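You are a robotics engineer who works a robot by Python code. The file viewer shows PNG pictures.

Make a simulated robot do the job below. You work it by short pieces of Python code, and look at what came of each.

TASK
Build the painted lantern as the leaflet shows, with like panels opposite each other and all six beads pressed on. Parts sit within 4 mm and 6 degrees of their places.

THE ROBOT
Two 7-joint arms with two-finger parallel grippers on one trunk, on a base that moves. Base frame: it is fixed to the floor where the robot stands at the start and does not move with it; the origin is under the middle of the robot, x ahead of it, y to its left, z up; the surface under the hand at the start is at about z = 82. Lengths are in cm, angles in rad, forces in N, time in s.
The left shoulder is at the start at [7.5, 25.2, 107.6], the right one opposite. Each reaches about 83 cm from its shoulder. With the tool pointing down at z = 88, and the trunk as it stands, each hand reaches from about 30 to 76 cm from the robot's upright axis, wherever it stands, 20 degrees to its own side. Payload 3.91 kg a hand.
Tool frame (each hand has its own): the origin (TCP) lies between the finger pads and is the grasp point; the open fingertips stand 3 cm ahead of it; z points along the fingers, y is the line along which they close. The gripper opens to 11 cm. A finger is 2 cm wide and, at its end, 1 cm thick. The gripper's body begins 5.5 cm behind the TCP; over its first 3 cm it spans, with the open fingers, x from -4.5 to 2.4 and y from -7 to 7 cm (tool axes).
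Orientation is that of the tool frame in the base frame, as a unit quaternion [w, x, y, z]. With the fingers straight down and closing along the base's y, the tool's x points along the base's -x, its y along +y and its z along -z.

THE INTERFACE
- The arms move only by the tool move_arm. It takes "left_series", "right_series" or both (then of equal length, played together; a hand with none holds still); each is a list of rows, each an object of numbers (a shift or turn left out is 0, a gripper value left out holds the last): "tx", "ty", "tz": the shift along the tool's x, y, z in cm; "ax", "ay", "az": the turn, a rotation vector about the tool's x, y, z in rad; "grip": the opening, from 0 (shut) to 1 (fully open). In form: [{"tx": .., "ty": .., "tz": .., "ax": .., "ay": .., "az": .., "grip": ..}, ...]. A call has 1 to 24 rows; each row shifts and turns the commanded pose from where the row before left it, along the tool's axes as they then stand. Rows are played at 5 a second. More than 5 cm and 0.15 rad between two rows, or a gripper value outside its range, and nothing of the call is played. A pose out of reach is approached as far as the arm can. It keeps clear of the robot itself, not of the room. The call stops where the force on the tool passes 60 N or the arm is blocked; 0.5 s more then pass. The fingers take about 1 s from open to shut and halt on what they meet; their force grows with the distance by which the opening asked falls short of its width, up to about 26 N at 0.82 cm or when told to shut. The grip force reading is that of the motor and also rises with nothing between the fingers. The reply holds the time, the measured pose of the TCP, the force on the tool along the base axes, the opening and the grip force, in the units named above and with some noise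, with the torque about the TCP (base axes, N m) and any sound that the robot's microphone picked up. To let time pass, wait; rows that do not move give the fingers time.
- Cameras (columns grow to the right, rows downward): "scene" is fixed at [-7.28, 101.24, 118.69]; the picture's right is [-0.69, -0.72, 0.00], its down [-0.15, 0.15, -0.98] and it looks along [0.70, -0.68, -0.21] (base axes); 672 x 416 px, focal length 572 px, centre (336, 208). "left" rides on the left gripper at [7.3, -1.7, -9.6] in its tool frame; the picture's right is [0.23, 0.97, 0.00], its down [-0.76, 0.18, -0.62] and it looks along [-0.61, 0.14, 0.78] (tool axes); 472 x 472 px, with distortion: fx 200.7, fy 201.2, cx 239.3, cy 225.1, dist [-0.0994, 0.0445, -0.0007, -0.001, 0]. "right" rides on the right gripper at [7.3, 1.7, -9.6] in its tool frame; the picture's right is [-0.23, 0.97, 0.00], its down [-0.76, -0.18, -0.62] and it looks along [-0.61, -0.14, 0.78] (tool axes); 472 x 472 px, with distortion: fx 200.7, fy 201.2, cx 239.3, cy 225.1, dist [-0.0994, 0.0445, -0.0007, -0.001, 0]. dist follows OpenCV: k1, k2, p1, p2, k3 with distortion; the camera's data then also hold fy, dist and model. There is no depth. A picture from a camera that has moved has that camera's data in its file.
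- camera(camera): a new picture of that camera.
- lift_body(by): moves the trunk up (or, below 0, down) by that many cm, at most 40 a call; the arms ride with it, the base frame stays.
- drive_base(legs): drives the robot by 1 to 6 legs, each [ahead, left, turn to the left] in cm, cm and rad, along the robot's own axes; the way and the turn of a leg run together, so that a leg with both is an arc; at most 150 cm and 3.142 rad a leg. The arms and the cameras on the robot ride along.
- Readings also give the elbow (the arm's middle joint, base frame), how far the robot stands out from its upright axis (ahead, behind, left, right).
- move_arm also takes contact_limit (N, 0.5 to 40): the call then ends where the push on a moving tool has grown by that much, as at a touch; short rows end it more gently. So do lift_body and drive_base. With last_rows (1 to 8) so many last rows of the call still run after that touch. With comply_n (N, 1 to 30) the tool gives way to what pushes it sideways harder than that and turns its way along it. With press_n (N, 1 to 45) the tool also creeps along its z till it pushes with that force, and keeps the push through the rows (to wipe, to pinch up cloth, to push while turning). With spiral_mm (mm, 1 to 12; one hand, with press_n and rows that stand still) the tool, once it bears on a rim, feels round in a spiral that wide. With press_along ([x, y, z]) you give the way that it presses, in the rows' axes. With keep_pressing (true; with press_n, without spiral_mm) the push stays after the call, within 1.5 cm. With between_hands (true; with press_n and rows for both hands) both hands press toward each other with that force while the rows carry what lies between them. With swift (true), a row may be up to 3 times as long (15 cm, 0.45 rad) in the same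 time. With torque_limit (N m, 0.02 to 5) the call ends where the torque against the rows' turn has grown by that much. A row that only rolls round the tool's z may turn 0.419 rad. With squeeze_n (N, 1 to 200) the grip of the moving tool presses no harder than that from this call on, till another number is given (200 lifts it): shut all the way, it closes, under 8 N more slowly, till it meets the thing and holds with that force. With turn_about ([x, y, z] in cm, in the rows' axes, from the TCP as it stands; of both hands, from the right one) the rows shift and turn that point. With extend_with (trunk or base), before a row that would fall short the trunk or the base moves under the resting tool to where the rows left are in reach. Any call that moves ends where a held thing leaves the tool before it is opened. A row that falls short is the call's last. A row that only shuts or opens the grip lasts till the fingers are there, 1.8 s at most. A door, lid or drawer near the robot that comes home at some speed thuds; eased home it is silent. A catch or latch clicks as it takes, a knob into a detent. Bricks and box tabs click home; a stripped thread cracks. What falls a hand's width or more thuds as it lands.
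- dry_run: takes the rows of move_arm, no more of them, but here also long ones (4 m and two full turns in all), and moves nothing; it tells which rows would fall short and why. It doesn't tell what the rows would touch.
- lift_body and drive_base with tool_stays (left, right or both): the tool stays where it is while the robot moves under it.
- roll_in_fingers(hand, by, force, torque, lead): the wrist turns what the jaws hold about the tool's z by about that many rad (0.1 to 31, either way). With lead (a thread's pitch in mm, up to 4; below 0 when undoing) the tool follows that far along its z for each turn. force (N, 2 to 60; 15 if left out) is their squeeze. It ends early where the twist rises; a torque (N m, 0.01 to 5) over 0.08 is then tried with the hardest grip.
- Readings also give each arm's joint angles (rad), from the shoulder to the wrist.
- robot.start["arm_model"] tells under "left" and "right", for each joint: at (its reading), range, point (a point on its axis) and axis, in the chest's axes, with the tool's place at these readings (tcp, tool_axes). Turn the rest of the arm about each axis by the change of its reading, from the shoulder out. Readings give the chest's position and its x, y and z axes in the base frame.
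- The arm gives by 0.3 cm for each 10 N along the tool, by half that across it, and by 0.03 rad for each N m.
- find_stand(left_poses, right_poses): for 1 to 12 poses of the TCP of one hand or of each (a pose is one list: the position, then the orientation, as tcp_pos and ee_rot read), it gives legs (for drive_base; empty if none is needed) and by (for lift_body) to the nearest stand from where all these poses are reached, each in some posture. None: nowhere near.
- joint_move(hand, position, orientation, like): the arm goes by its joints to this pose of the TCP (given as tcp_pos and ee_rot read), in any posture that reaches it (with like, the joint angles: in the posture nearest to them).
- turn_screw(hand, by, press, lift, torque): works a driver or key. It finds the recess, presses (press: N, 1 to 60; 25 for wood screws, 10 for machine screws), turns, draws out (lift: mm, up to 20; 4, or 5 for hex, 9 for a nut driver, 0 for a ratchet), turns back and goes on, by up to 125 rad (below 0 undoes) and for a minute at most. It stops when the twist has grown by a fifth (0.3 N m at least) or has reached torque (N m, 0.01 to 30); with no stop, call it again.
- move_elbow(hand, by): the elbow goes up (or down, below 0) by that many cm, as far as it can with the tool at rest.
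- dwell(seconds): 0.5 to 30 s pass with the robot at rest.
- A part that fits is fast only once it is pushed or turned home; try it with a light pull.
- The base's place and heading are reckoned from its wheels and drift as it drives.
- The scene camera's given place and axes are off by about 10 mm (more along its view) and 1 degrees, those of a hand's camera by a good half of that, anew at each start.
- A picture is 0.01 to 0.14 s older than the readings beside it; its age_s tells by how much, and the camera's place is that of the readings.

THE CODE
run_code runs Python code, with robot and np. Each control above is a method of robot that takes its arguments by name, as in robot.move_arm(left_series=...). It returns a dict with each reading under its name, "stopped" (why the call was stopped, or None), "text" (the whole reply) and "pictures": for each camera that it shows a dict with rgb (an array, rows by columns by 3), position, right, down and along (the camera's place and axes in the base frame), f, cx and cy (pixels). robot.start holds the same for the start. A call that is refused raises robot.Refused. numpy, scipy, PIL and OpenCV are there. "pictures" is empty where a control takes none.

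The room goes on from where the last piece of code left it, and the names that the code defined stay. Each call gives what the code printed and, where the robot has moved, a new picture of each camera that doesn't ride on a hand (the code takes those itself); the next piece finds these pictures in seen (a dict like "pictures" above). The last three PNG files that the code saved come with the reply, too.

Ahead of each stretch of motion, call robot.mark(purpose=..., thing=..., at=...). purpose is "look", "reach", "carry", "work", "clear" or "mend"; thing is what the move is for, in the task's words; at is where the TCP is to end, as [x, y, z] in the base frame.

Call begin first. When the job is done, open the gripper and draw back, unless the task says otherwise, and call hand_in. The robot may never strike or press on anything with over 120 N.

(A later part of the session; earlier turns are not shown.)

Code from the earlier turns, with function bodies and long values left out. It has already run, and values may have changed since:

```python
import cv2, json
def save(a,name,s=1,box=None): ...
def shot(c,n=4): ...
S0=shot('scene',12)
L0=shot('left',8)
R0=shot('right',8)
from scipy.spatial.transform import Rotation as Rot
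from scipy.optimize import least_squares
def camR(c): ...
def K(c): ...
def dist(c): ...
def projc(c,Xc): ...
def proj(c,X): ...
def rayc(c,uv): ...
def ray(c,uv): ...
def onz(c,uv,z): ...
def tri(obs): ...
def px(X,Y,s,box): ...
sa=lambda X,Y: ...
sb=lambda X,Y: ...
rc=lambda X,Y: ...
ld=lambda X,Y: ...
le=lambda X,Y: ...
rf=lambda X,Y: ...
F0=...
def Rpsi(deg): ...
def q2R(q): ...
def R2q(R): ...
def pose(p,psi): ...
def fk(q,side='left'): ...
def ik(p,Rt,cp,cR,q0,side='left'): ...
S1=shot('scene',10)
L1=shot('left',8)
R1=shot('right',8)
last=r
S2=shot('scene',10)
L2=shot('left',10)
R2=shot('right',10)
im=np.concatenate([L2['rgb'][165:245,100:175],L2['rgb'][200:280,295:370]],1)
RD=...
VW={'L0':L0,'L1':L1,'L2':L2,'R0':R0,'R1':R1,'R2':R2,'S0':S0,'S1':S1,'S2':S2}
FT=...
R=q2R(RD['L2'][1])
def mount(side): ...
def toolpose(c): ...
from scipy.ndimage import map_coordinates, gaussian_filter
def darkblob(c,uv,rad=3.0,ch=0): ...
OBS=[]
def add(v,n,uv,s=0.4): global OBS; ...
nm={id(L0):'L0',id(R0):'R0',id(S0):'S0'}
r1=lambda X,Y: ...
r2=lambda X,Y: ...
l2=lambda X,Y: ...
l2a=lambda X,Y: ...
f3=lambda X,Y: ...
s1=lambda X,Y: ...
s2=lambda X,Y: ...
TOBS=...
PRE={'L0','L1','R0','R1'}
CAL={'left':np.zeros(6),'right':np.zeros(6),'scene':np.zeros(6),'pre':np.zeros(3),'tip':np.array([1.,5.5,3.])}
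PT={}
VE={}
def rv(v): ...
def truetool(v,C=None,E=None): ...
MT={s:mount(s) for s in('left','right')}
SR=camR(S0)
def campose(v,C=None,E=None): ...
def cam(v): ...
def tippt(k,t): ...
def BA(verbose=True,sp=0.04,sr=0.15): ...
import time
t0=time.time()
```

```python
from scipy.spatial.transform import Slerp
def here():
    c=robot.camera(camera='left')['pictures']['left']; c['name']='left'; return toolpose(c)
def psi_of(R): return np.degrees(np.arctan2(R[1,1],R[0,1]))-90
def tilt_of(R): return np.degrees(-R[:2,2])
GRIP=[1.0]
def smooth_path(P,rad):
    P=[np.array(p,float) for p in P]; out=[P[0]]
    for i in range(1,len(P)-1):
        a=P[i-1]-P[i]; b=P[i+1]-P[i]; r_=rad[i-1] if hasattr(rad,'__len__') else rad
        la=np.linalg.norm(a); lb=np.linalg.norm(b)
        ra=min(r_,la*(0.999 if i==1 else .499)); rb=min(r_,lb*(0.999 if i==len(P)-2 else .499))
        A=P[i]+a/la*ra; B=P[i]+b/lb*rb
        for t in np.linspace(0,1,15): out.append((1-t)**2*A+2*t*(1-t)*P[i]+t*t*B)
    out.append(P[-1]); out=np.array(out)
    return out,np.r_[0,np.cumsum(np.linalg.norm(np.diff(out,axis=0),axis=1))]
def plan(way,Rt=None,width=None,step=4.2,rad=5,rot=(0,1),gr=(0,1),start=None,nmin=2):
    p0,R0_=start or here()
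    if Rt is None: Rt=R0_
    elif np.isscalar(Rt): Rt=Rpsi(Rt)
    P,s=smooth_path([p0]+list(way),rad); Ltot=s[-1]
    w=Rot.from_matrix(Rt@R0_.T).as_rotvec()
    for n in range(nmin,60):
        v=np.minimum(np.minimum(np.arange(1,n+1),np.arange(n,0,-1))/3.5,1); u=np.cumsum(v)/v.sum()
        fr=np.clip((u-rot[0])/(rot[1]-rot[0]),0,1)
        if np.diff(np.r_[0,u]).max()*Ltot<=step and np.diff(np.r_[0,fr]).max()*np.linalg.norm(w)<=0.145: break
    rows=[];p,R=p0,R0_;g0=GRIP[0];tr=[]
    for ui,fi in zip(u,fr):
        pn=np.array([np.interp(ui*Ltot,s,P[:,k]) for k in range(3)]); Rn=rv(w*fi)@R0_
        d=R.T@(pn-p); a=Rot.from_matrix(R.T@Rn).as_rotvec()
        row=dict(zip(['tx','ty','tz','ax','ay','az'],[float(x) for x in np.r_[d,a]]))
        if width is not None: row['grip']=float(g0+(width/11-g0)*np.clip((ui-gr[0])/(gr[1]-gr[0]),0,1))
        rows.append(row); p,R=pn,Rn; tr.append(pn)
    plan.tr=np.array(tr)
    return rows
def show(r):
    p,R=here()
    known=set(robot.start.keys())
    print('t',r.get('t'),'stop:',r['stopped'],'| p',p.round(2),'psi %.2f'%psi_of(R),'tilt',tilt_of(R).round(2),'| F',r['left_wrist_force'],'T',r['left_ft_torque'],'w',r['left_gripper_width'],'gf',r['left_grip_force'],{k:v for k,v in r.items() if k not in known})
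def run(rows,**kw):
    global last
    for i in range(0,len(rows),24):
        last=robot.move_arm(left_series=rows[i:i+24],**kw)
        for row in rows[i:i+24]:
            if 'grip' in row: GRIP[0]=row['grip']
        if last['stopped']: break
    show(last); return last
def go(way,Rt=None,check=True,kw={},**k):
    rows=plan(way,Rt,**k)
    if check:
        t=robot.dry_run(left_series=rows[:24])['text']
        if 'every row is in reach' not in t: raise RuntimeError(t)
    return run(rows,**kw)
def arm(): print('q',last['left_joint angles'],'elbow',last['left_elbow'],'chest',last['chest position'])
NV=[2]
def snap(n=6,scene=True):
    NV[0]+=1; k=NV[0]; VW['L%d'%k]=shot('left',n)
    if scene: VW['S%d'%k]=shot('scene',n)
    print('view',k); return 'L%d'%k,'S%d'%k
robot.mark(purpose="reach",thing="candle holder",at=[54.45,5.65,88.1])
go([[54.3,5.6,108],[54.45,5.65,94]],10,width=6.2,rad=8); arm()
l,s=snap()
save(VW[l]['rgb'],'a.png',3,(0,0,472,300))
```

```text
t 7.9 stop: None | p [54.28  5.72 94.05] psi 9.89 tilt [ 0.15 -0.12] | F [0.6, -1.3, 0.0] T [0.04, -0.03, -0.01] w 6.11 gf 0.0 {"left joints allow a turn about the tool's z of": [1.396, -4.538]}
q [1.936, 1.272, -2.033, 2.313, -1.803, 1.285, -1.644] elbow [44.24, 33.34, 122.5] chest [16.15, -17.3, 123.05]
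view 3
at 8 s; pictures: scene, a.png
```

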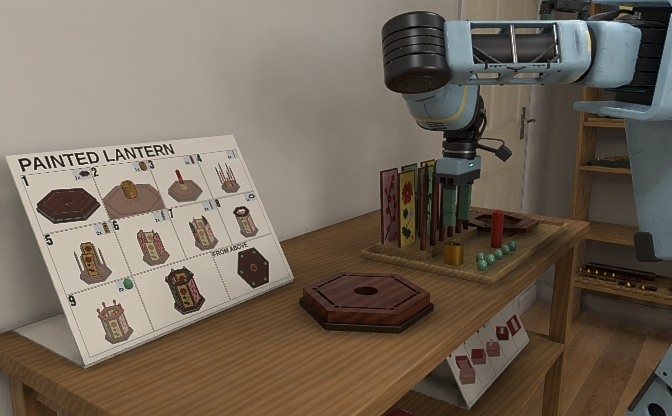

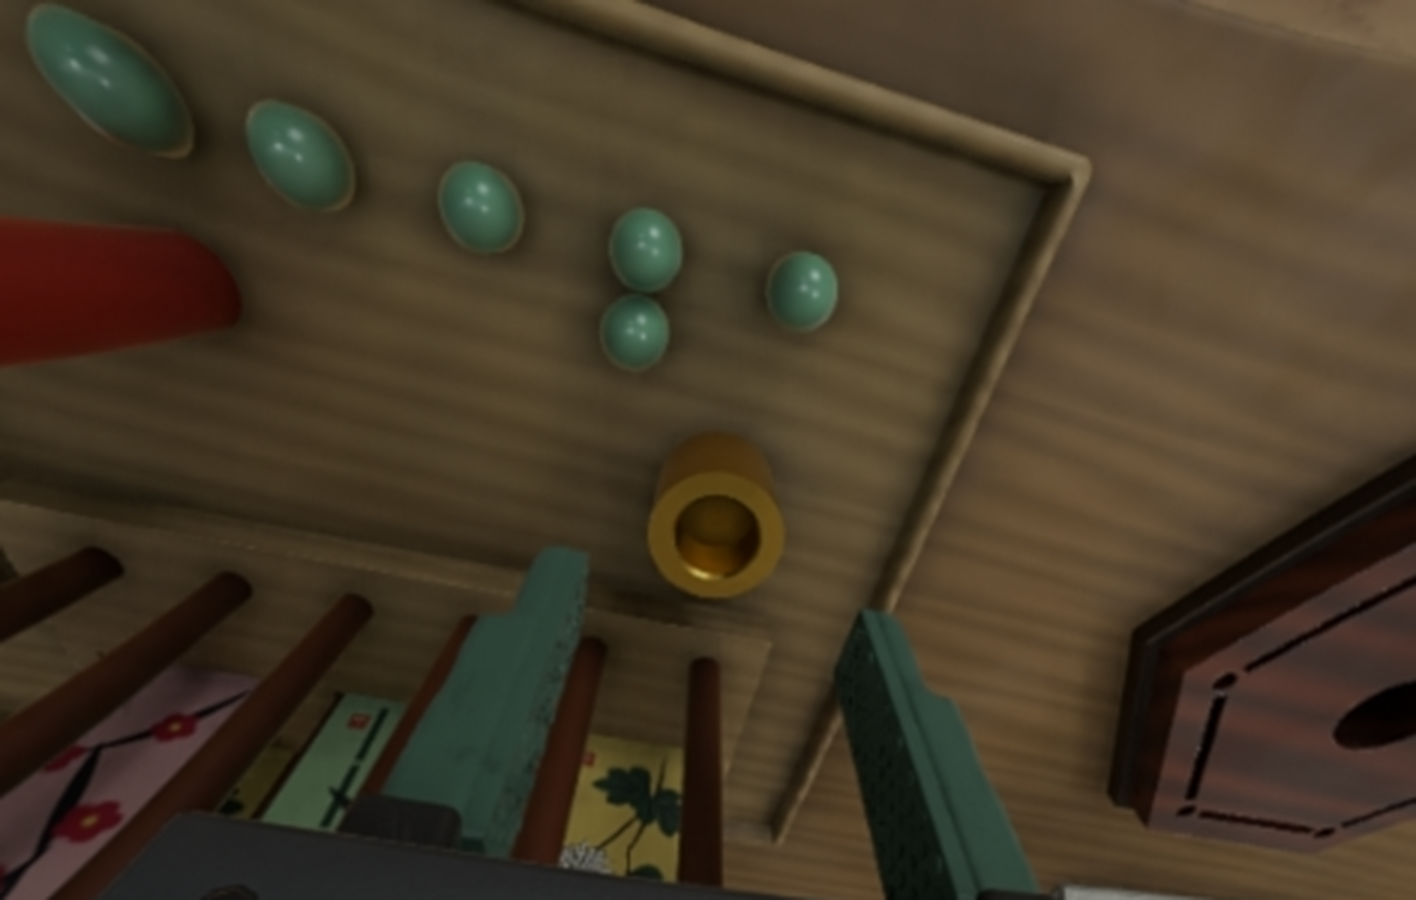

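```python
TH=np.linspace(0,2*np.pi,49)
def basis(ax):
    ax=np.asarray(ax,float); ax=ax/np.linalg.norm(ax); e1=np.array([1.,0,0])-ax[0]*ax; e1/=np.linalg.norm(e1); return e1,np.cross(ax,e1),ax
def circ(c,r,th=TH,ax=(0,0,1)):
    e1,e2,_=basis(ax); return np.asarray(c)+r*(np.cos(th)[:,None]*e1+np.sin(th)[:,None]*e2)
def seg(a,b,n=20): return np.linspace(a,b,n)
def cyl(c,A,B,r,t0=0,t1=1,n=25):
    A=np.asarray(A,float);B=np.asarray(B,float); ax=(B-A)/np.linalg.norm(B-A); v=c['position']-A; v=v-ax*(v@ax); d=np.linalg.norm(v); v/=d; w=np.cross(ax,v)
    L=seg(A+(B-A)*t0,A+(B-A)*t1,n); return [L+r*(v*r/d+sg*w*np.sqrt(1-(r/d)**2)) for sg in(1,-1)]
def ellipsoid(c,X,r,h):
    S=np.array([r,r,h]); v=(c['position']-X)/S; d=np.linalg.norm(v); v=v/d
    e1=np.cross(v,[0.3,1,0.1]); e1/=np.linalg.norm(e1); e2=np.cross(v,e1)
    return X+S*(v/d+np.sqrt(1-1/d**2)*(np.cos(TH)[:,None]*e1+np.sin(TH)[:,None]*e2))
def edges(c,uv,w,chan=None):
    t=np.gradient(uv,axis=0); t/=np.linalg.norm(t,axis=1)[:,None]; nr=np.c_[-t[:,1],t[:,0]]
    d=np.arange(-w-2,w+2.01,0.1); Q=uv[:,None]+d[None,:,None]*nr[:,None]
    im=c['rgb'] if chan is None else chan(c['rgb'])[...,None]
    v=np.stack([map_coordinates(im[...,k],[Q[...,1],Q[...,0]],order=1,mode='nearest') for k in range(im.shape[2])],-1)
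    g=np.linalg.norm(gaussian_filter(v,(0,6,0),order=(0,1,0)),axis=2)*10
    g=g[:,20:-20]; i=g.argmax(1); ok=(i>0)&(i<g.shape[1]-1)&(uv>2).all(1)&(uv[:,0]<im.shape[1]-3)&(uv[:,1]<im.shape[0]-3)
    return uv+d[20:-20][i][:,None]*nr,nr,ok*np.minimum(g.max(1)/(np.median(g.max(1))+1e-9),1)
def efit(model,x0,views,prior,ws=(3,2,1.2),chan=None,pr=True):
    x0=np.array(x0,float); x=x0.copy(); cs=[cam(v) if isinstance(v,str) else v for v in views]
    for w in ws:
        Ed=[[edges(c,proj(c,cu),w,chan) for cu in model(x,c)] for c in cs]
        def f(x):
            r=[((proj(c,cu)-e)*nr).sum(1)*ok/0.3 for c,E in zip(cs,Ed) for cu,(e,nr,ok) in zip(model(x,c),E)]
            return np.concatenate(r+[(x-x0)/prior])
        npri=len(x0)
        def loss(z):
            rho=np.array([np.log1p(z),1/(1+z),-1/(1+z)**2]); rho[0,-npri:]=z[-npri:]; rho[1,-npri:]=1; rho[2,-npri:]=0; return rho
        s=least_squares(f,x,loss='soft_l1'); s=least_squares(f,s.x,loss=loss); x=s.x
    efit.res=np.median(np.abs(s.fun[:-npri]))*0.3; efit.ok=np.mean(np.concatenate([e[2]>0 for E in Ed for e in E]))
    if pr: print('fit',x.round(3),'medres %.2f ok %.2f'%(efit.res,efit.ok))
    return x
def over(v,curves,size=700,pad=12,gain=1.5,box=None):
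    c=cam(v) if isinstance(v,str) else v; U=[proj(c,np.atleast_2d(cu)) for cu in curves]
    if box is None:
        A=np.concatenate(U); box=[int(max(0,A[:,0].min()-pad)),int(max(0,A[:,1].min()-pad)),int(min(c['rgb'].shape[1],A[:,0].max()+pad)),int(min(c['rgb'].shape[0],A[:,1].max()+pad))]
    s=max(1,int(size/max(box[2]-box[0],box[3]-box[1])))
    im=np.clip(c['rgb'][box[1]:box[3],box[0]:box[2]]*gain,0,255).astype('uint8'); im=cv2.resize(im,None,fx=s,fy=s,interpolation=cv2.INTER_CUBIC)
    for u in U:
        for q in (u+.5-box[:2])*s-.5: cv2.circle(im,(int(round(q[0])),int(round(q[1]))),1,(0,255,255),-1)
    over.info=(box,s); return im
def sheet(ims,name='a.png'):
    h=max(i.shape[0] for i in ims); save(np.concatenate([np.pad(i,((0,h-i.shape[0]),(0,4),(0,0))) for i in ims],1),name)
green=lambda im:(im[...,1]-im[...,0])
mh=lambda x,c:[circ(x[:3],x[3]),circ(x[:3],x[4])]
for v in ['L3','L2','L0','R1']:
    x=efit(mh,[*PT['holdertop'],1.9,1.15],[v],[1,1,.001,.3,.3],ws=(3,2,1.2) if v=='L3' else (1.5,1.2)); add(v,'holdertop',proj(cam(v),x[:3]),.25)
    if v=='L3': xh=x
mb=lambda x,c:[ellipsoid(c,x[:3],x[3],x[4])]
cur=[]
for i in range(1,7):
    for v in ['L3','L0','R0','R1']:
        x=efit(mb,[*PT['b%d'%i],0.92,1.1],[v],[1,1,.001,.1,.1],ws=(3,2,1.5) if v=='L3' else (1.5,1.2),pr=v=='L3'); add(v,'b%d'%i,proj(cam(v),x[:3]),.4)
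        if v=='L3': cur+=mb(x,cam(v))
for n,uv in dict(hF=(1225,682),hE=(1187,812),hD=(1324,832)).items(): add('L3',n,darkblob(VW['L3'],f3(*uv),3.5),.3)
add('L3','rack1',f3(772,641),.6); add('L3','tray1',f3(1082,167),1); add('L3','tray3',f3(778,838),.8)
BA(False)
print(PT['holdertop'],PT['hO'])
sheet([over('L3',mh(xh,None),500),over('L3',cur,900)])
sheet([over('L3',[],700,box=[160,170,230,240]),over('L3',[],700,box=[260,190,330,260])],'b.png')
sheet([over('S3',[],800,box=[430,190,510,270])],'c.png')
```

```text
fit [54.458  5.706 86.636  1.987  1.317] medres 0.10 ok 0.91
fit [54.541  5.648 86.636  1.989  1.302] medres 0.09 ok 0.94
fit [54.507  5.662 86.636  1.969  1.224] medres 0.14 ok 0.95
fit [54.514  5.657 86.636  1.961  1.263] medres 0.09 ok 0.97
fit [47.966  5.581 83.698  0.988  1.119] medres 0.10 ok 0.86
fit [48.699  1.289 83.699  0.964  1.126] medres 0.11 ok 1.00
fit [49.427 -2.939 83.698  0.998  1.375] medres 0.14 ok 0.96
fit [50.09  -7.175 83.698  0.937  1.387] medres 0.12 ok 0.88
fit [ 50.7   -11.086  83.699   0.905   0.884] medres 0.09 ok 0.67
fit [50.715  1.639 83.698  0.986  1.191] medres 0.18 ok 0.96
cost 162 dof 265
left [ 0.071  0.033  0.732  0.548 -0.406  0.606] +- [0.049 0.041 0.153 0.205 0.241 0.199]
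right [-0.206  0.391  0.018  0.446 -0.002  0.216] +- [0.148 0.129 0.172 0.231 0.267 0.239]
scene [-0.856 -0.281 -0.455 -0.576  0.996 -0.575] +- [0.342 0.32  0.22  0.157 0.294 0.184]
pre [-0.167 -0.135  0.758] +- [0.094 0.133 0.162]
tip [0.971 5.552 2.939] +- [0.019 0.029 0.144]
  res R0 b3 [1.169 1.171]
  res L3 b5 [ 1.327 -0.181]
  res R1 b5 [-0.153  1.917]
[54.469  5.688 86.636] [51.279 35.478 85.101]
at 8 s; pictures: a.png, b.png, c.png
```

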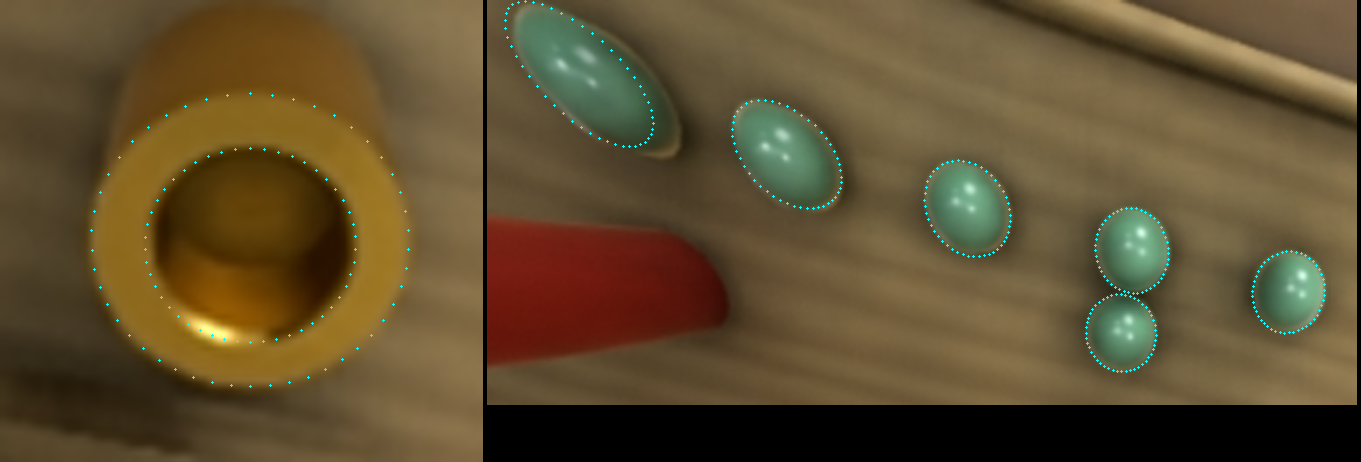

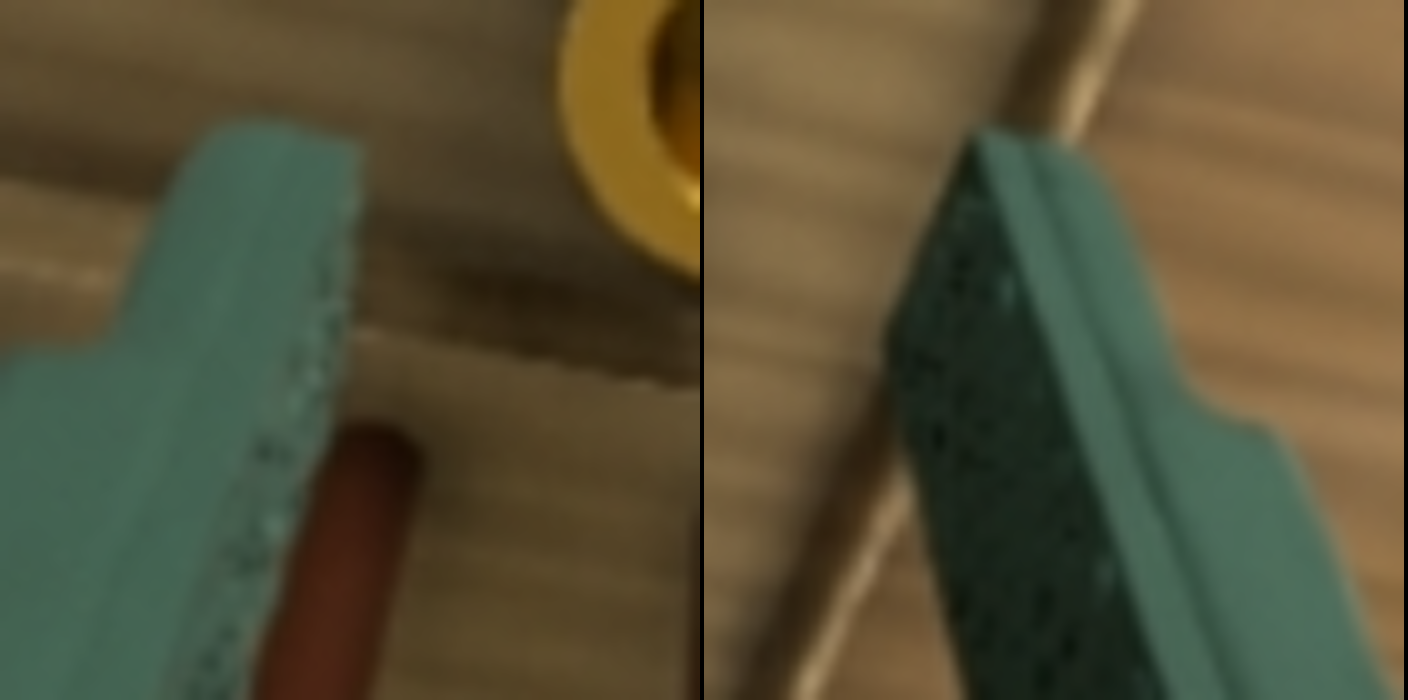

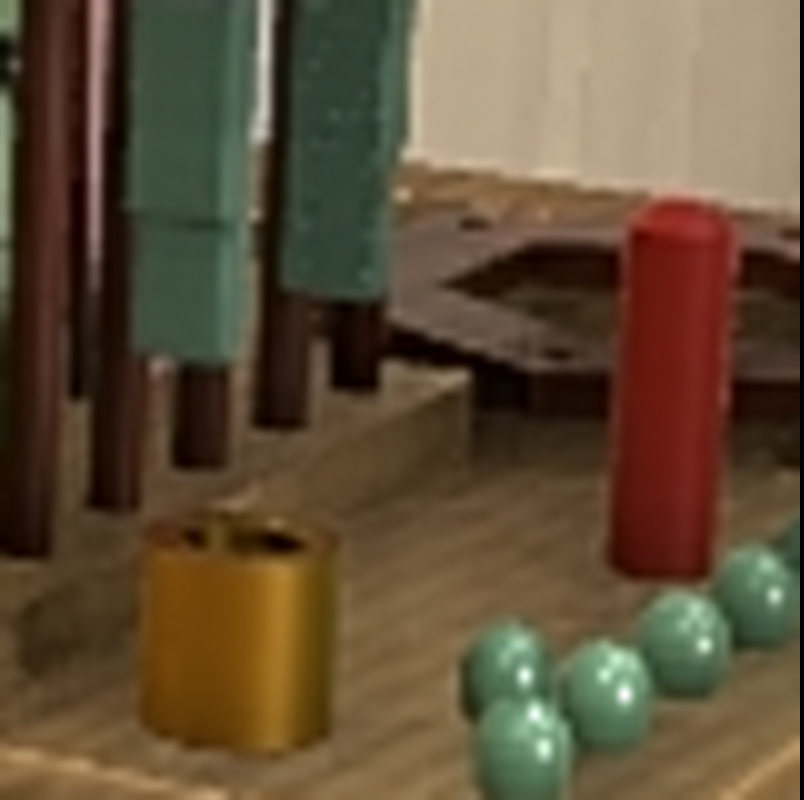

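```python
def tipw(k,w): return lambda t:tippt(k,[t[0],t[1]-5.5+w/2,t[2]])
TOBS+=[('L3','L3',tipw('fm_near',6.11),px(366,145,10,(160,170)),.5),('L3','L3',tipw('fp_near',6.11),px(977-704,128,10,(260,190)),.5),('L3','L3',tipw('fp_far',6.11),px(882-704,345,10,(260,190)),.6),
('S3','L3',tipw('fp_near',6.11),px(236,364,10,(430,190)),.5),('S3','L3',tipw('fm_far',6.11),px(281,290,10,(430,190)),.5)]
OBS=[(o[0],o[1],o[2],3.0 if (o[0]=='L3' and o[1] in('b3','b4','b5')) else 0.8) if o[1][0]=='b' else o for o in OBS]
def grip(w,**kw): return run([dict(grip=w/11)],**kw)
go([[54.47,5.69,88.1]],10,step=2)
grip(0,squeeze_n=20)
assert 3.5<last['left_gripper_width']<4.2
robot.mark(purpose="carry",thing="candle holder",at=[51.3,35.5,88.6])
go([[54.2,5.7,92],[51.6,18,94.5],[51.3,35.48,94.5],[51.3,35.48,92.3]],40,rad=4,rot=(0.35,0.95)); arm()
l,s=snap()
save(VW[l]['rgb'],'a.png',3,(0,0,472,300))
sheet([over(s,[],1200,box=[290,215,445,345])],'b.png')
```

```text
t 9.1 stop: None | p [54.58  5.56 88.24] psi 9.87 tilt [-0.16  0.16] | F [-0.1, 0.8, -0.5] T [0.02, -0.01, -0.02] w 6.11 gf 0.0 {"left joints allow a turn about the tool's z of": [1.396, -4.538]}
t 10.5 stop: None | p [54.58  5.59 88.22] psi 9.88 tilt [-0.18  0.16] | F [-0.4, 0.2, -0.9] T [0.0, 0.01, 0.0] w 3.8 gf 18.4 {'left_mean force': [-0.15, 0.05, 0.09], 'right_mean force': [0.05, -0.06, 0.28], "left joints allow a turn about the tool's z of": [1.396, -4.538]}
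t 13.2 stop: None | p [51.18 35.66 92.17] psi 40.18 tilt [0.03 0.12] | F [0.0, 0.1, -1.6] T [0.02, 0.03, -0.03] w 3.8 gf 18.0 {"left joints allow a turn about the tool's z of": [0.698, -5.236]}
q [1.977, 1.998, -2.005, 1.943, -1.738, 1.307, -2.204] elbow [21.63, 39.84, 119.74] chest [16.13, -17.29, 123.07]
view 4
at 13 s; pictures: scene, a.png, b.png
```

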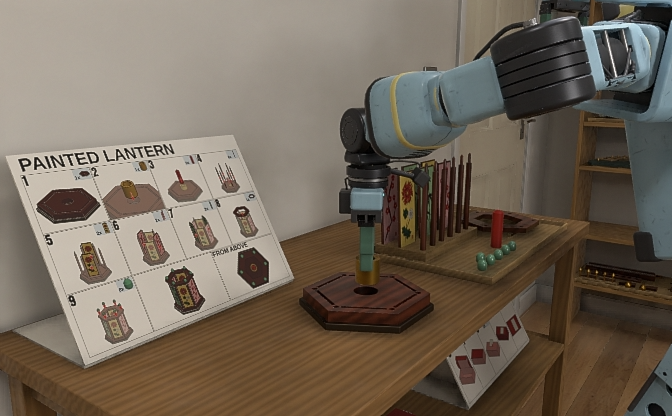

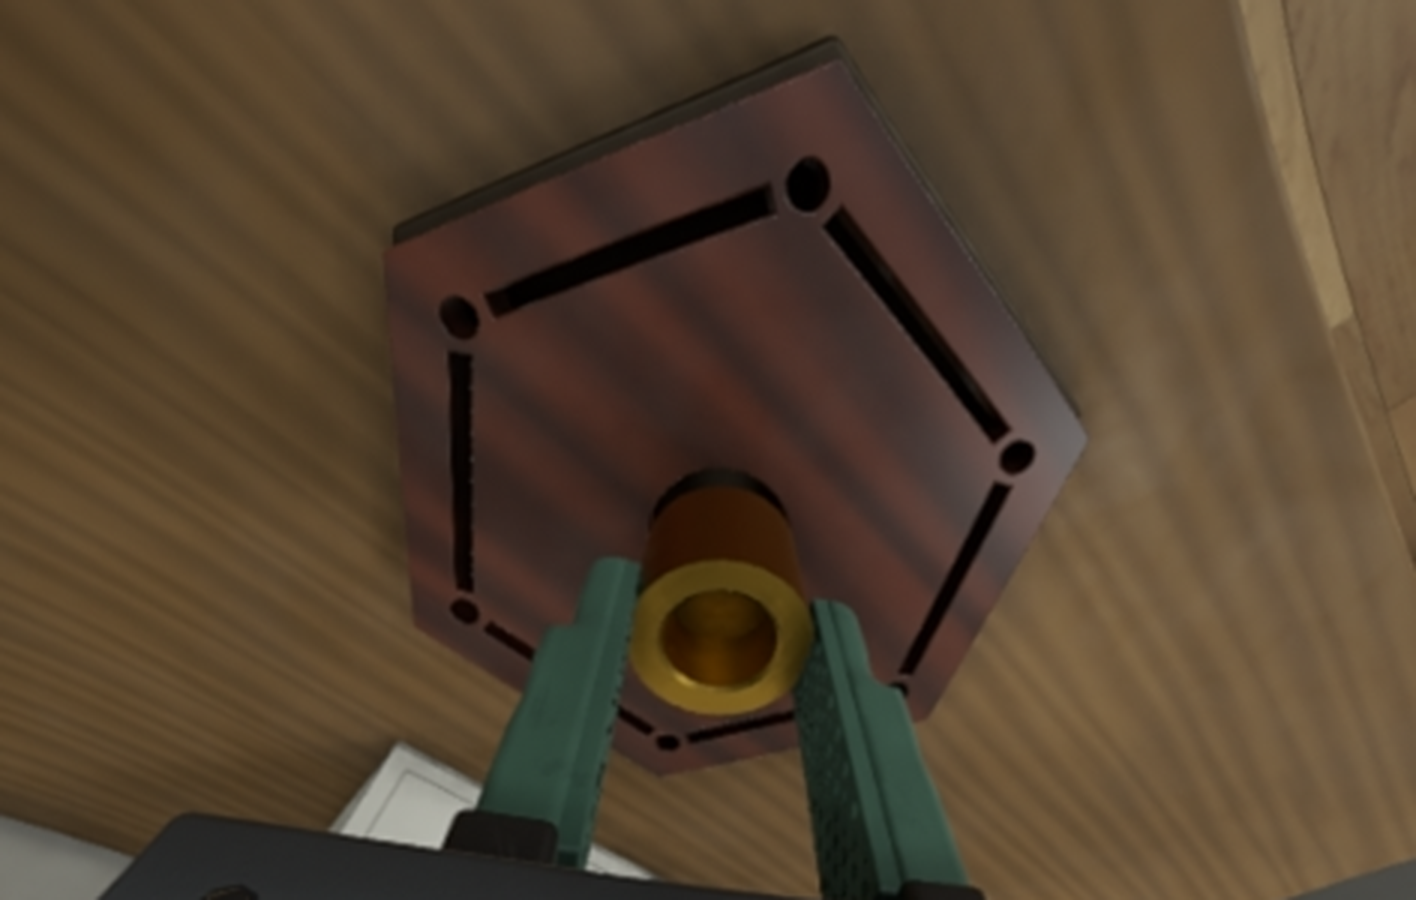

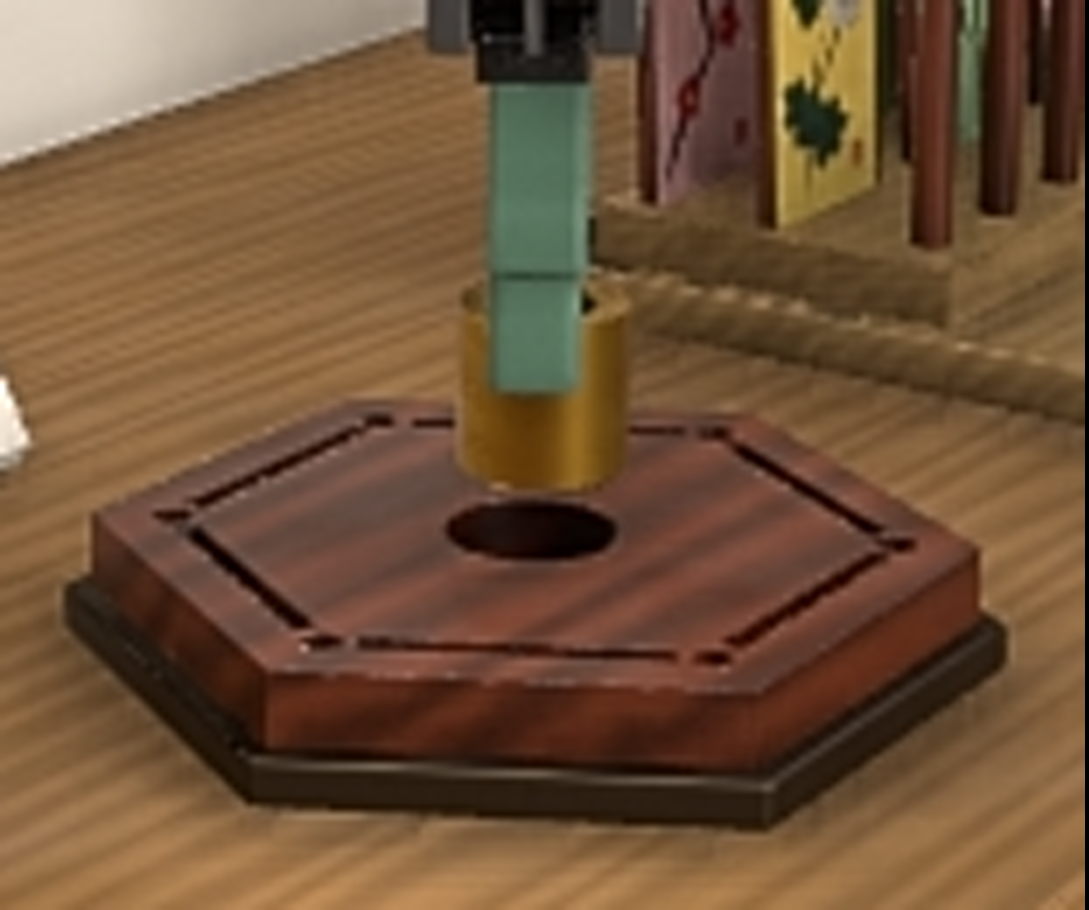

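```python
HN=['hA','hB','hC','hD','hE','hF']
mc=lambda x,c:[circ(x[:3],x[3])]
def hole(v,n,r0=0.42,ws=(3,2,1.2),s=.25,pr=True):
    x=efit(mc,[*PT[n],r0],[v],[1,1,.001,.2],ws=ws,pr=pr); add(v,n,proj(cam(v),x[:3]),s); return x
cur=[]
for n in ['hA','hB','hD','hE','hF']: cur+=mc(hole('L4',n),None)
for v in ['L0','S0','R1']: hole(v,'hO',2.0,ws=(1.5,1))
for n in HN: add('L0',n,darkblob(L0,proj(cam('L0'),PT[n]),3),.25)
TOBS+=[('S4','L4',tipw('fp_near',3.8),px(579,391,7,(290,215)),.5)]
BA(False); print(PT['hO'],VE['L4'],VE['L3'])
tp,tR=truetool('L4')
def mhold(x,c):
    ax=np.array([x[5],x[6],1]); top=x[:3]; bot=top-ax*x[7]
    if c['name']=='left': return [circ(top,x[3],ax=ax),circ(top,x[4],ax=ax),circ(bot,x[3]-x[8],np.radians(np.linspace(180,290,25)),ax=ax)]+cyl(c,bot,top,x[3],.1,.6,12)
    return cyl(c,bot,top,x[3],.1,.9)+[circ(bot,x[3]-x[8],np.radians(np.linspace(70,190,25)),ax=ax)]
x=efit(mhold,[*(tp+[0,0,-1.6]),1.98,1.3,0,0,3.8,.1],['L4','S4'],[1,1,1,.1,.1,.02,.02,.3,.1])
print(tp,tR.T@(x[:3]-tp))
sheet([over('L4',cur+mhold(x,cam('L4'))+[circ(PT['hO'],2)],900),over('S4',mhold(x,cam('S4'))+[circ(PT['hO'],2)])])
```

```text
fit [44.736 30.275 85.103  0.459] medres 0.09 ok 1.00
fit [43.313 38.52  85.1    0.46 ] medres 0.09 ok 1.00
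fit [57.577 40.959 85.1    0.408] medres 0.10 ok 1.00
fit [59.005 32.732 85.102  0.439] medres 0.12 ok 1.00
fit [52.609 27.393 85.104  0.453] medres 0.10 ok 1.00
fit [51.343 35.463 85.101  2.013] medres 0.02 ok 1.00
fit [51.279 35.526 85.101  1.983] medres 0.10 ok 1.00
fit [51.359 35.456 85.101  2.031] medres 0.07 ok 1.00
cost 105 dof 287
left [ 0.155  0.01   0.646  0.481 -0.427  0.432] +- [0.039 0.03  0.147 0.188 0.172 0.139]
right [-0.098  0.225 -0.101  0.331  0.035  0.195] +- [0.14  0.115 0.165 0.241 0.225 0.198]
scene [-1.165  0.126 -0.446 -0.566  1.008 -0.688] +- [0.238 0.186 0.218 0.155 0.188 0.167]
pre [-0.27  -0.022  0.774] +- [0.071 0.103 0.155]
tip [0.982 5.599 2.957] +- [0.015 0.02  0.142]
[51.225 35.605 85.001] [ 0.013 -0.036  0.012 -0.008 -0.068  0.044] [-0.01   0.016 -0.054  0.008 -0.014 -0.022]
fit [51.06  35.444 90.649  1.973  1.308 -0.007 -0.013  4.274  0.035] medres 0.14 ok 0.83
[51.197 35.625 92.177] [ 0.219 -0.047  1.529]
at 13 s; pictures: a.png
```

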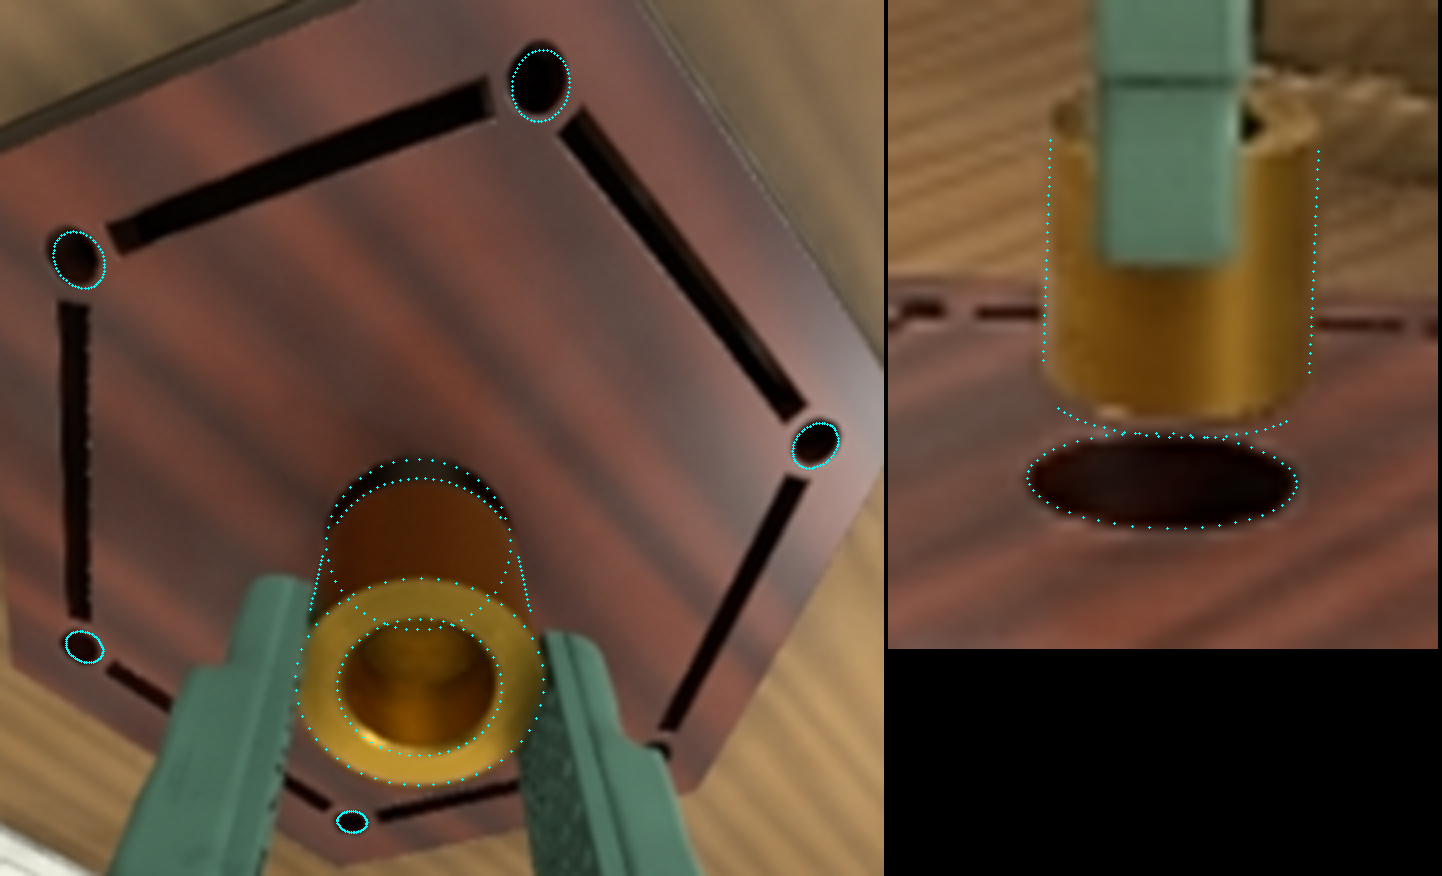

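```python
p,R=here(); t=p+[0.15,0.14,0]
go([[t[0],t[1],91.4],[t[0],t[1],88.3]],None,step=0.45,rad=0.2,kw=dict(contact_limit=6)); print(last['text'])
```

```text
t 16.0 stop: stopped in row 12 (left hand): the force on the tool changed by as much as was asked; the commanded pose now lies on the row's line, as far along as the tool got | p [51.27 35.75 88.82] psi 40.22 tilt [-0.03  0.25] | F [-0.2, -0.5, 0.1] T [-0.03, -0.03, 0.04] w 3.8 gf 18.0 {"left joints allow a turn about the tool's z of": [0.698, -5.236], 'stopped in row 12 (left hand)': "the force on the tool changed by as much as was asked; the commanded pose now lies on the row's line, as far along as the tool got"}
t: 16.0
left_tcp_pos: [51.45, 35.71, 88.77]
left_ee_rot: [0.0, -0.343, 0.939, -0.001]
left_wrist_force: [-0.2, -0.5, 0.1]
left_ft_torque: [-0.03, -0.03, 0.04]
left_gripper_width: 3.8
left_grip_force: 18.0
left_joint angles: [1.979, 1.958, -2.115, 1.892, -1.759, 1.196, -2.199]
left_elbow: [23.12, 39.81, 119.5]
right_tcp_pos: [54.31, -35.09, 129.57]
right_ee_rot: [0.003, 0.13, 0.992, 0.001]
right_wrist_force: [-0.1, 0.2, 0.7]
right_ft_torque: [-0.01, -0.02, 0.02]
right_gripper_width: 11.01
right_grip_force: 0.0
right_joint angles: [2.19, 0.33, -1.243, 1.524, -1.227, 2.005, -1.813]
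right_elbow: [38.4, -57.76, 134.8]
left joints allow a turn about the tool's z of: [0.698, -5.236]
trunk travel left (down, up): [-47.9, 3.5]
robot x, y, heading: [15.33, -17.09, -0.259]
stands out: [47.1, 28.0, 65.8, 40.6]
chest position: [16.14, -17.31, 123.05]
chest axes: [[0.9324, -0.2464, -0.2645], [0.2555, 0.9668, 0.0], [0.2557, -0.0676, 0.9644]]
stopped in row 12 (left hand): the force on the tool changed by as much as was asked; the commanded pose now lies on the row's line, as far along as the tool got
at 16 s; pictures: scene
```

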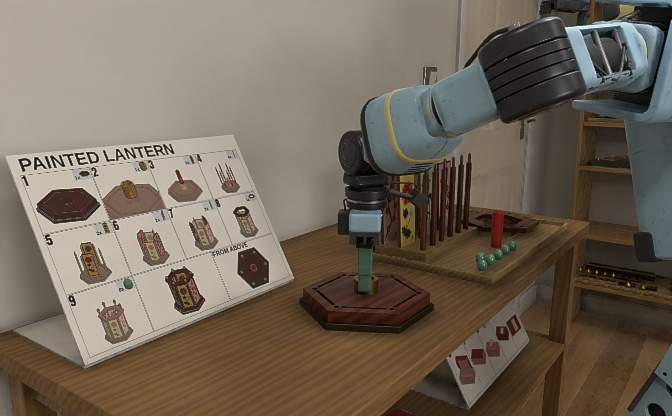

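```python
def show(r):
    p,R=here()
    known=set(robot.start.keys())
    ex={k:v for k,v in r.items() if k not in known and not k.startswith(('stopped','right','left joints allow'))}
    print('t',r.get('t'),'stop:',(r['stopped'] or '')[:160],'| p',p.round(2),'rd',r['left_tcp_pos'],'psi %.2f'%psi_of(R),'tilt',tilt_of(R).round(2),'| F',r['left_wrist_force'],'T',r['left_ft_torque'],'w',r['left_gripper_width'],'gf',r['left_grip_force'],ex)
robot.mark(purpose="work",thing="candle holder",at=[51.3,35.7,88.6])
run([{}]*4,press_n=12)
l,s=snap()
x=efit(mh,[51.22,35.6,87.2,1.98,1.31],[l],[1,1,1,.01,.1]); tp,tR=truetool(l); print(tR.T@(x[:3]-tp))
cur=[]
for n in ['hA','hB','hD','hE','hF']: y=efit(mc,[*PT[n],.45],[l],[1,1,.001,.2],pr=False); print(n,y[:3]-PT[n])
sheet([over(l,mh(x,None),700,pad=80),over(s,mh(x,None),700,pad=30)])
```

```text
t 16.9 stop:  | p [51.27 35.75 88.81] rd [51.45, 35.7, 88.76] psi 40.22 tilt [-0.08  0.16] | F [-1.5, 0.9, 9.9] T [0.05, 0.02, -0.01] w 3.8 gf 18.1 {'left_mean force': [-1.27, 0.75, 8.49]}
view 5
fit [51.113 35.548 87.327  1.98   1.307] medres 0.06 ok 0.76
[ 0.246 -0.048  1.483]
hA [-0.062 -0.029  0.   ]
hB [-0.062 -0.018  0.   ]
hD [-0.015 -0.038 -0.   ]
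hE [-0.    -0.012 -0.   ]
hF [-0.018 -0.043  0.   ]
at 17 s; pictures: scene, a.png
```

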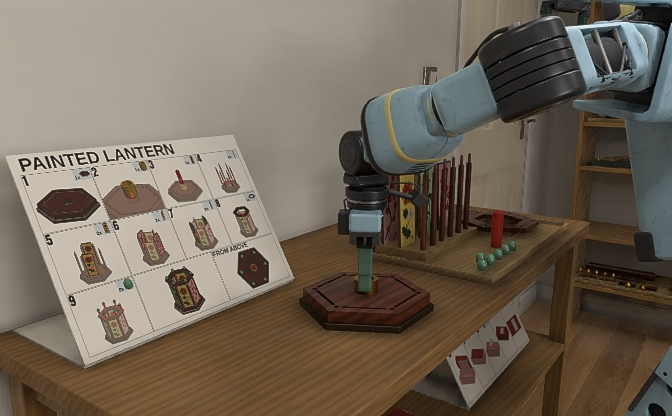

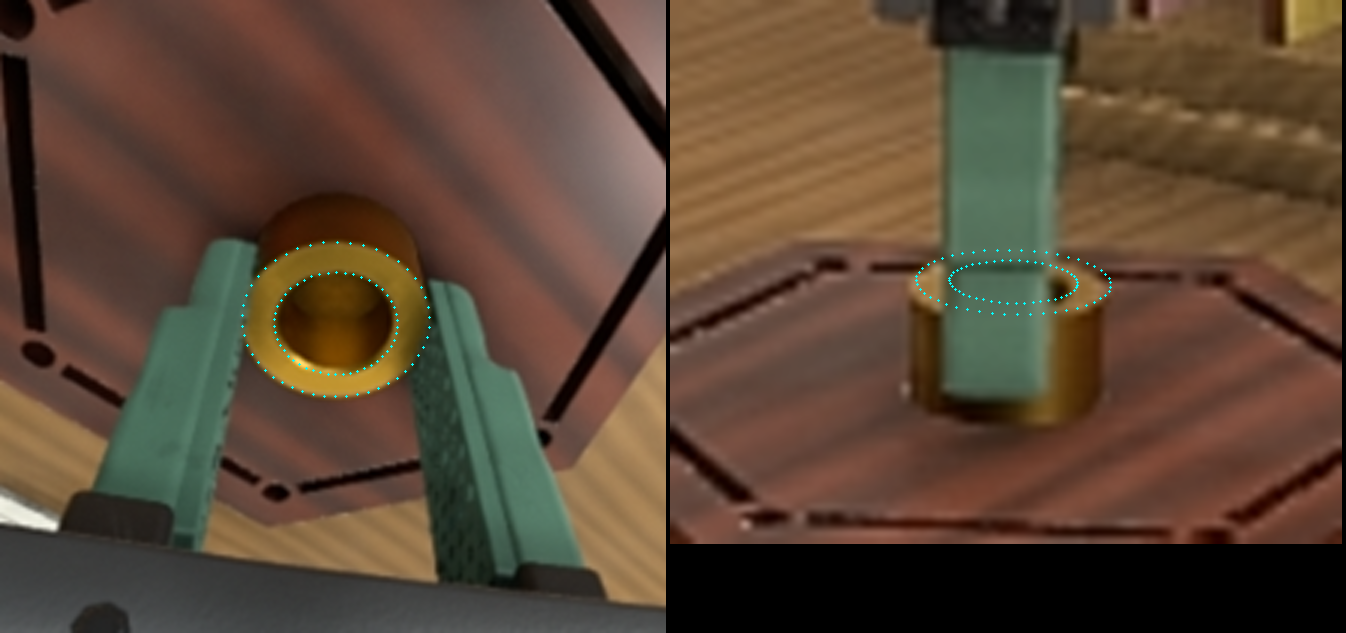

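```python
def mcand(x,c):
    A=np.array([x[0],x[1],82.65]); B=np.array([x[0],x[1],x[2]])
    cu=cyl(c,A,B,x[3],.1,.9)
    if c['name']!='scene': cu.append(circ(B,x[3]))
    return cu
x=efit(mcand,[54.3,-10.8,90.6,1.2],['S2','R2','R0','L0','L2'],[1,1,1,.2],ws=(3,2,1.2)); xc=x
sheet([over(v,mcand(x,cam(v)),400) for v in ['S2','R2','L2']])
assert efit.res<0.4
robot.mark(purpose="clear",thing="candle holder",at=[51.3,35.7,97])
grip(5.2)
robot.mark(purpose="reach",thing="candle",at=[float(x[0]),float(x[1]),90.5])
go([[51.27,35.75,97],[x[0]-1,x[1]+6,100],[x[0],x[1],100],[x[0],x[1],96]],10,width=4.6,gr=(.3,.9),rot=(.1,.5),rad=5); arm()
l,s=snap()
x=efit(mcand,xc,[l],[1,1,.05,.1]); 
sheet([over(l,mcand(x,cam(l)),700,pad=80),over(s,mcand(x,cam(s)),700,pad=30)],'b.png')
```

```text
fit [ 54.36  -10.802  90.662   1.17 ] medres 0.20 ok 0.95
t 18.3 stop:  | p [51.32 35.8  88.82] rd [51.42, 35.79, 88.82] psi 40.21 tilt [-0.02  0.25] | F [-0.9, -0.9, -0.6] T [-0.02, -0.02, 0.01] w 5.18 gf 0.0 {'left_mean force': [0.03, -0.05, 0.07]}
t 22.0 stop:  | p [ 54.41 -10.91  95.18] rd [54.48, -10.93, 95.27] psi 10.13 tilt [-0.13 -0.31] | F [1.1, 0.3, 0.3] T [0.03, 0.02, -0.01] w 4.59 gf 0.0 {}
q [1.862, 0.719, -1.876, 2.155, -1.721, 1.325, -1.255] elbow [55.41, 18.79, 122.21] chest [16.25, -17.37, 123.16]
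view 6
fit [ 54.256 -10.881  90.661   1.157] medres 0.16 ok 0.98
at 22 s; pictures: scene, a.png, b.png
```

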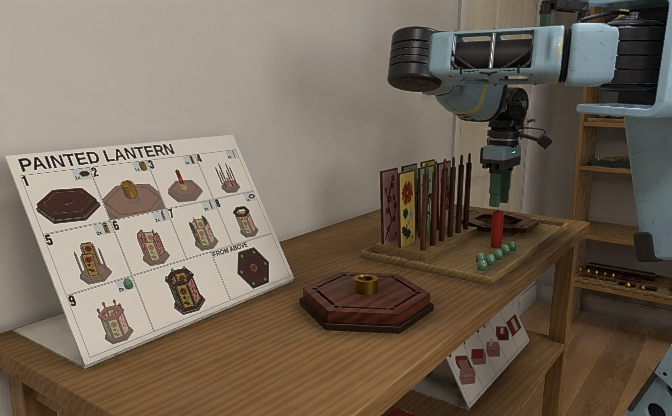

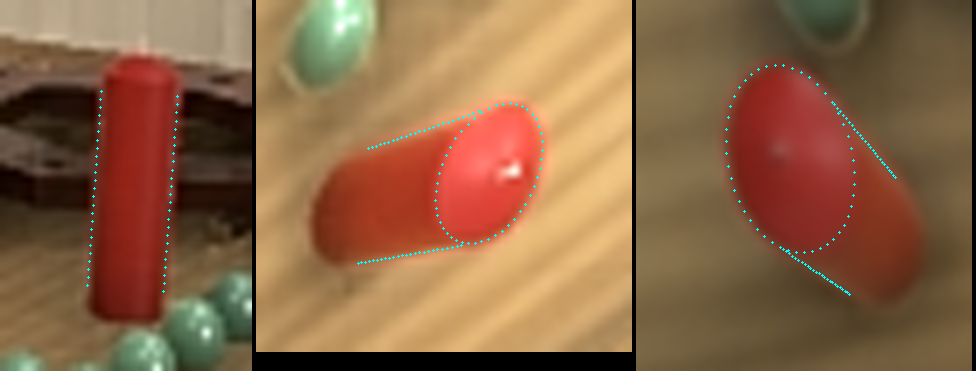

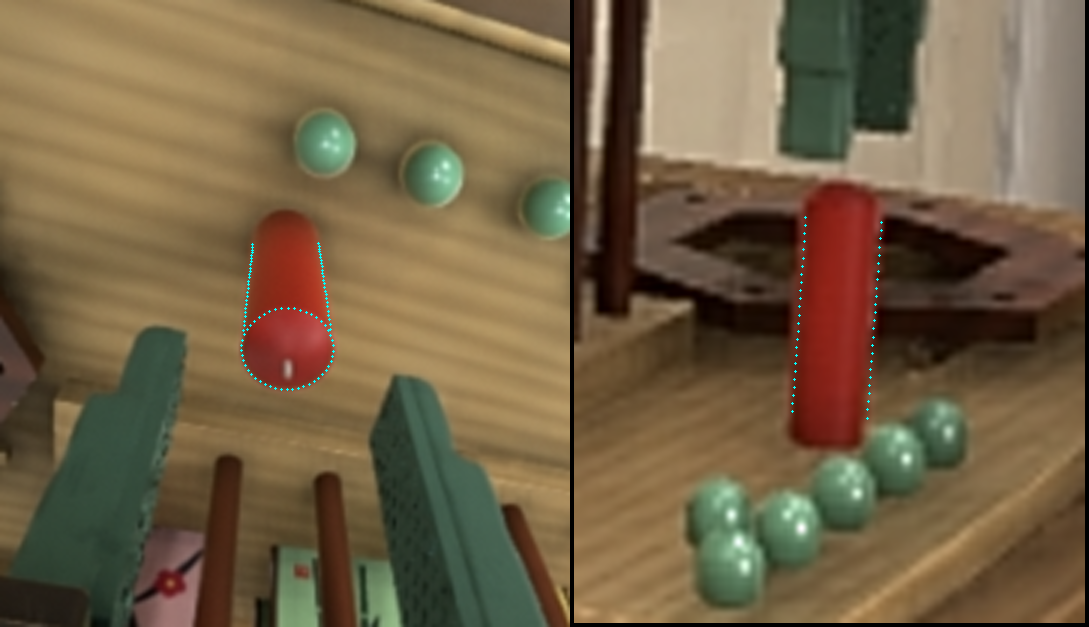

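```python
import re
def Rtilt(psi,tx=0,ty=0): return rv(np.radians([-ty,tx,0]))@Rpsi(psi)
RC=[Rtilt(10.02,0.02,-0.41)]; print(tilt_of(RC[0]))
def run(rows,**kw):
    global last
    for i in range(0,len(rows),24):
        ch=rows[i:i+24]
        last=robot.move_arm(left_series=ch,**kw)
        m=re.search(r'in row (\d+)',last['stopped'] or '')
        if m: ch=ch[:int(m.group(1))]
        for row in ch:
            if 'grip' in row: GRIP[0]=row['grip']
            RC[0]=RC[0]@rv([row.get(k,0) for k in('ax','ay','az')])
        if last['stopped']: break
    show(last); return last
def go(way,Rt=None,check=True,kw={},pre=[],post=[],**k):
    rows=plan(way,Rt,start=(here()[0],RC[0]),**k)
    if check:
        t=robot.dry_run(left_series=rows[:24])['text']
        if 'every row is in reach' not in t: raise RuntimeError(t)
    if len(rows)>24: print('rows',len(rows))
    return run(pre+rows+post,**kw)
for i in (3,4,5):
    y=efit(mb,[*PT['b%d'%i],0.98,1.1],[l],[1,1,.001,.1,.1]); add(l,'b%d'%i,proj(cam(l),y[:3]),.6)
go([[54.33,-10.87,90.6]],10,step=2)
grip(0,squeeze_n=15)
assert 2<last['left_gripper_width']<2.6
pg=here()[0]
robot.mark(purpose="carry",thing="candle",at=[51.2,35.6,92.5])
go([[54.2,-10.87,96],[51,10,98],[51.2,35.6,99],[51.2,35.6,96.8]],40,rad=4,rot=(0.5,0.95)); arm()
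l,s=snap()
tp,tR=truetool(l)
def mcand2(x,c):
    ax=np.array([x[4],x[5],1]); B=x[:3]; A=B-8*ax
    if c['name']=='scene': return cyl(c,A,B,x[3],.08,.55)
    return cyl(c,A,B,x[3],.08,.5)+[circ(B,x[3],ax=ax)]
x=efit(mcand2,[*(tp+[0,0,90.66-pg[2]]),1.17,0,0],[l,s],[1,1,.1,.03,.02,.02]); print('bottom',x[:3]-8*np.array([x[4],x[5],1]))
arc=np.radians(np.linspace(130,340,40))
y=efit(lambda x,c:[circ(x[:3],x[3],arc if c['name']=='left' else TH)],[51.2,35.6,87.2,1.98],[l,s],[1,1,.2,.02])
sheet([over(v,mcand2(x,cam(v))+[circ(y[:3],y[3])],700,pad=20) for v in(l,s)],'b.png')
```

```text
[ 0.02 -0.41]
fit [49.284 -3.163 83.574  0.924  1.214] medres 0.10 ok 1.00
fit [50.054 -7.435 83.574  0.938  1.214] medres 0.13 ok 0.98
fit [ 50.652 -11.073  83.575   0.972   1.077] medres 0.10 ok 0.96
t 23.2 stop:  | p [ 54.45 -10.89  90.65] rd [54.47, -10.83, 90.68] psi 10.09 tilt [0.21 0.02] | F [0.6, -0.3, 0.0] T [0.03, 0.0, -0.03] w 4.59 gf 0.1 {}
t 24.7 stop:  | p [ 54.45 -10.89  90.65] rd [54.47, -10.83, 90.67] psi 10.09 tilt [0.19 0.04] | F [0.6, -0.8, 0.0] T [0.0, -0.01, 0.0] w 2.3 gf 15.8 {'left_mean force': [0.07, 0.02, 0.19]}
t 28.2 stop:  | p [51.03 35.68 96.57] rd [51.06, 35.61, 96.79] psi 39.89 tilt [0.03 0.29] | F [-0.9, 0.3, 0.4] T [-0.02, 0.02, -0.02] w 2.3 gf 15.0 {}
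q [2.016, 2.04, -1.88, 1.983, -1.7, 1.463, -2.224] elbow [20.51, 39.71, 119.43] chest [16.24, -17.32, 123.07]
view 7
fit [51.047 35.709 96.404  1.17  -0.002  0.008] medres 0.16 ok 0.95
bottom [51.061 35.647 88.404]
fit [51.215 35.619 87.157  2.002] medres 0.09 ok 0.84
at 28 s; pictures: scene, b.png
```

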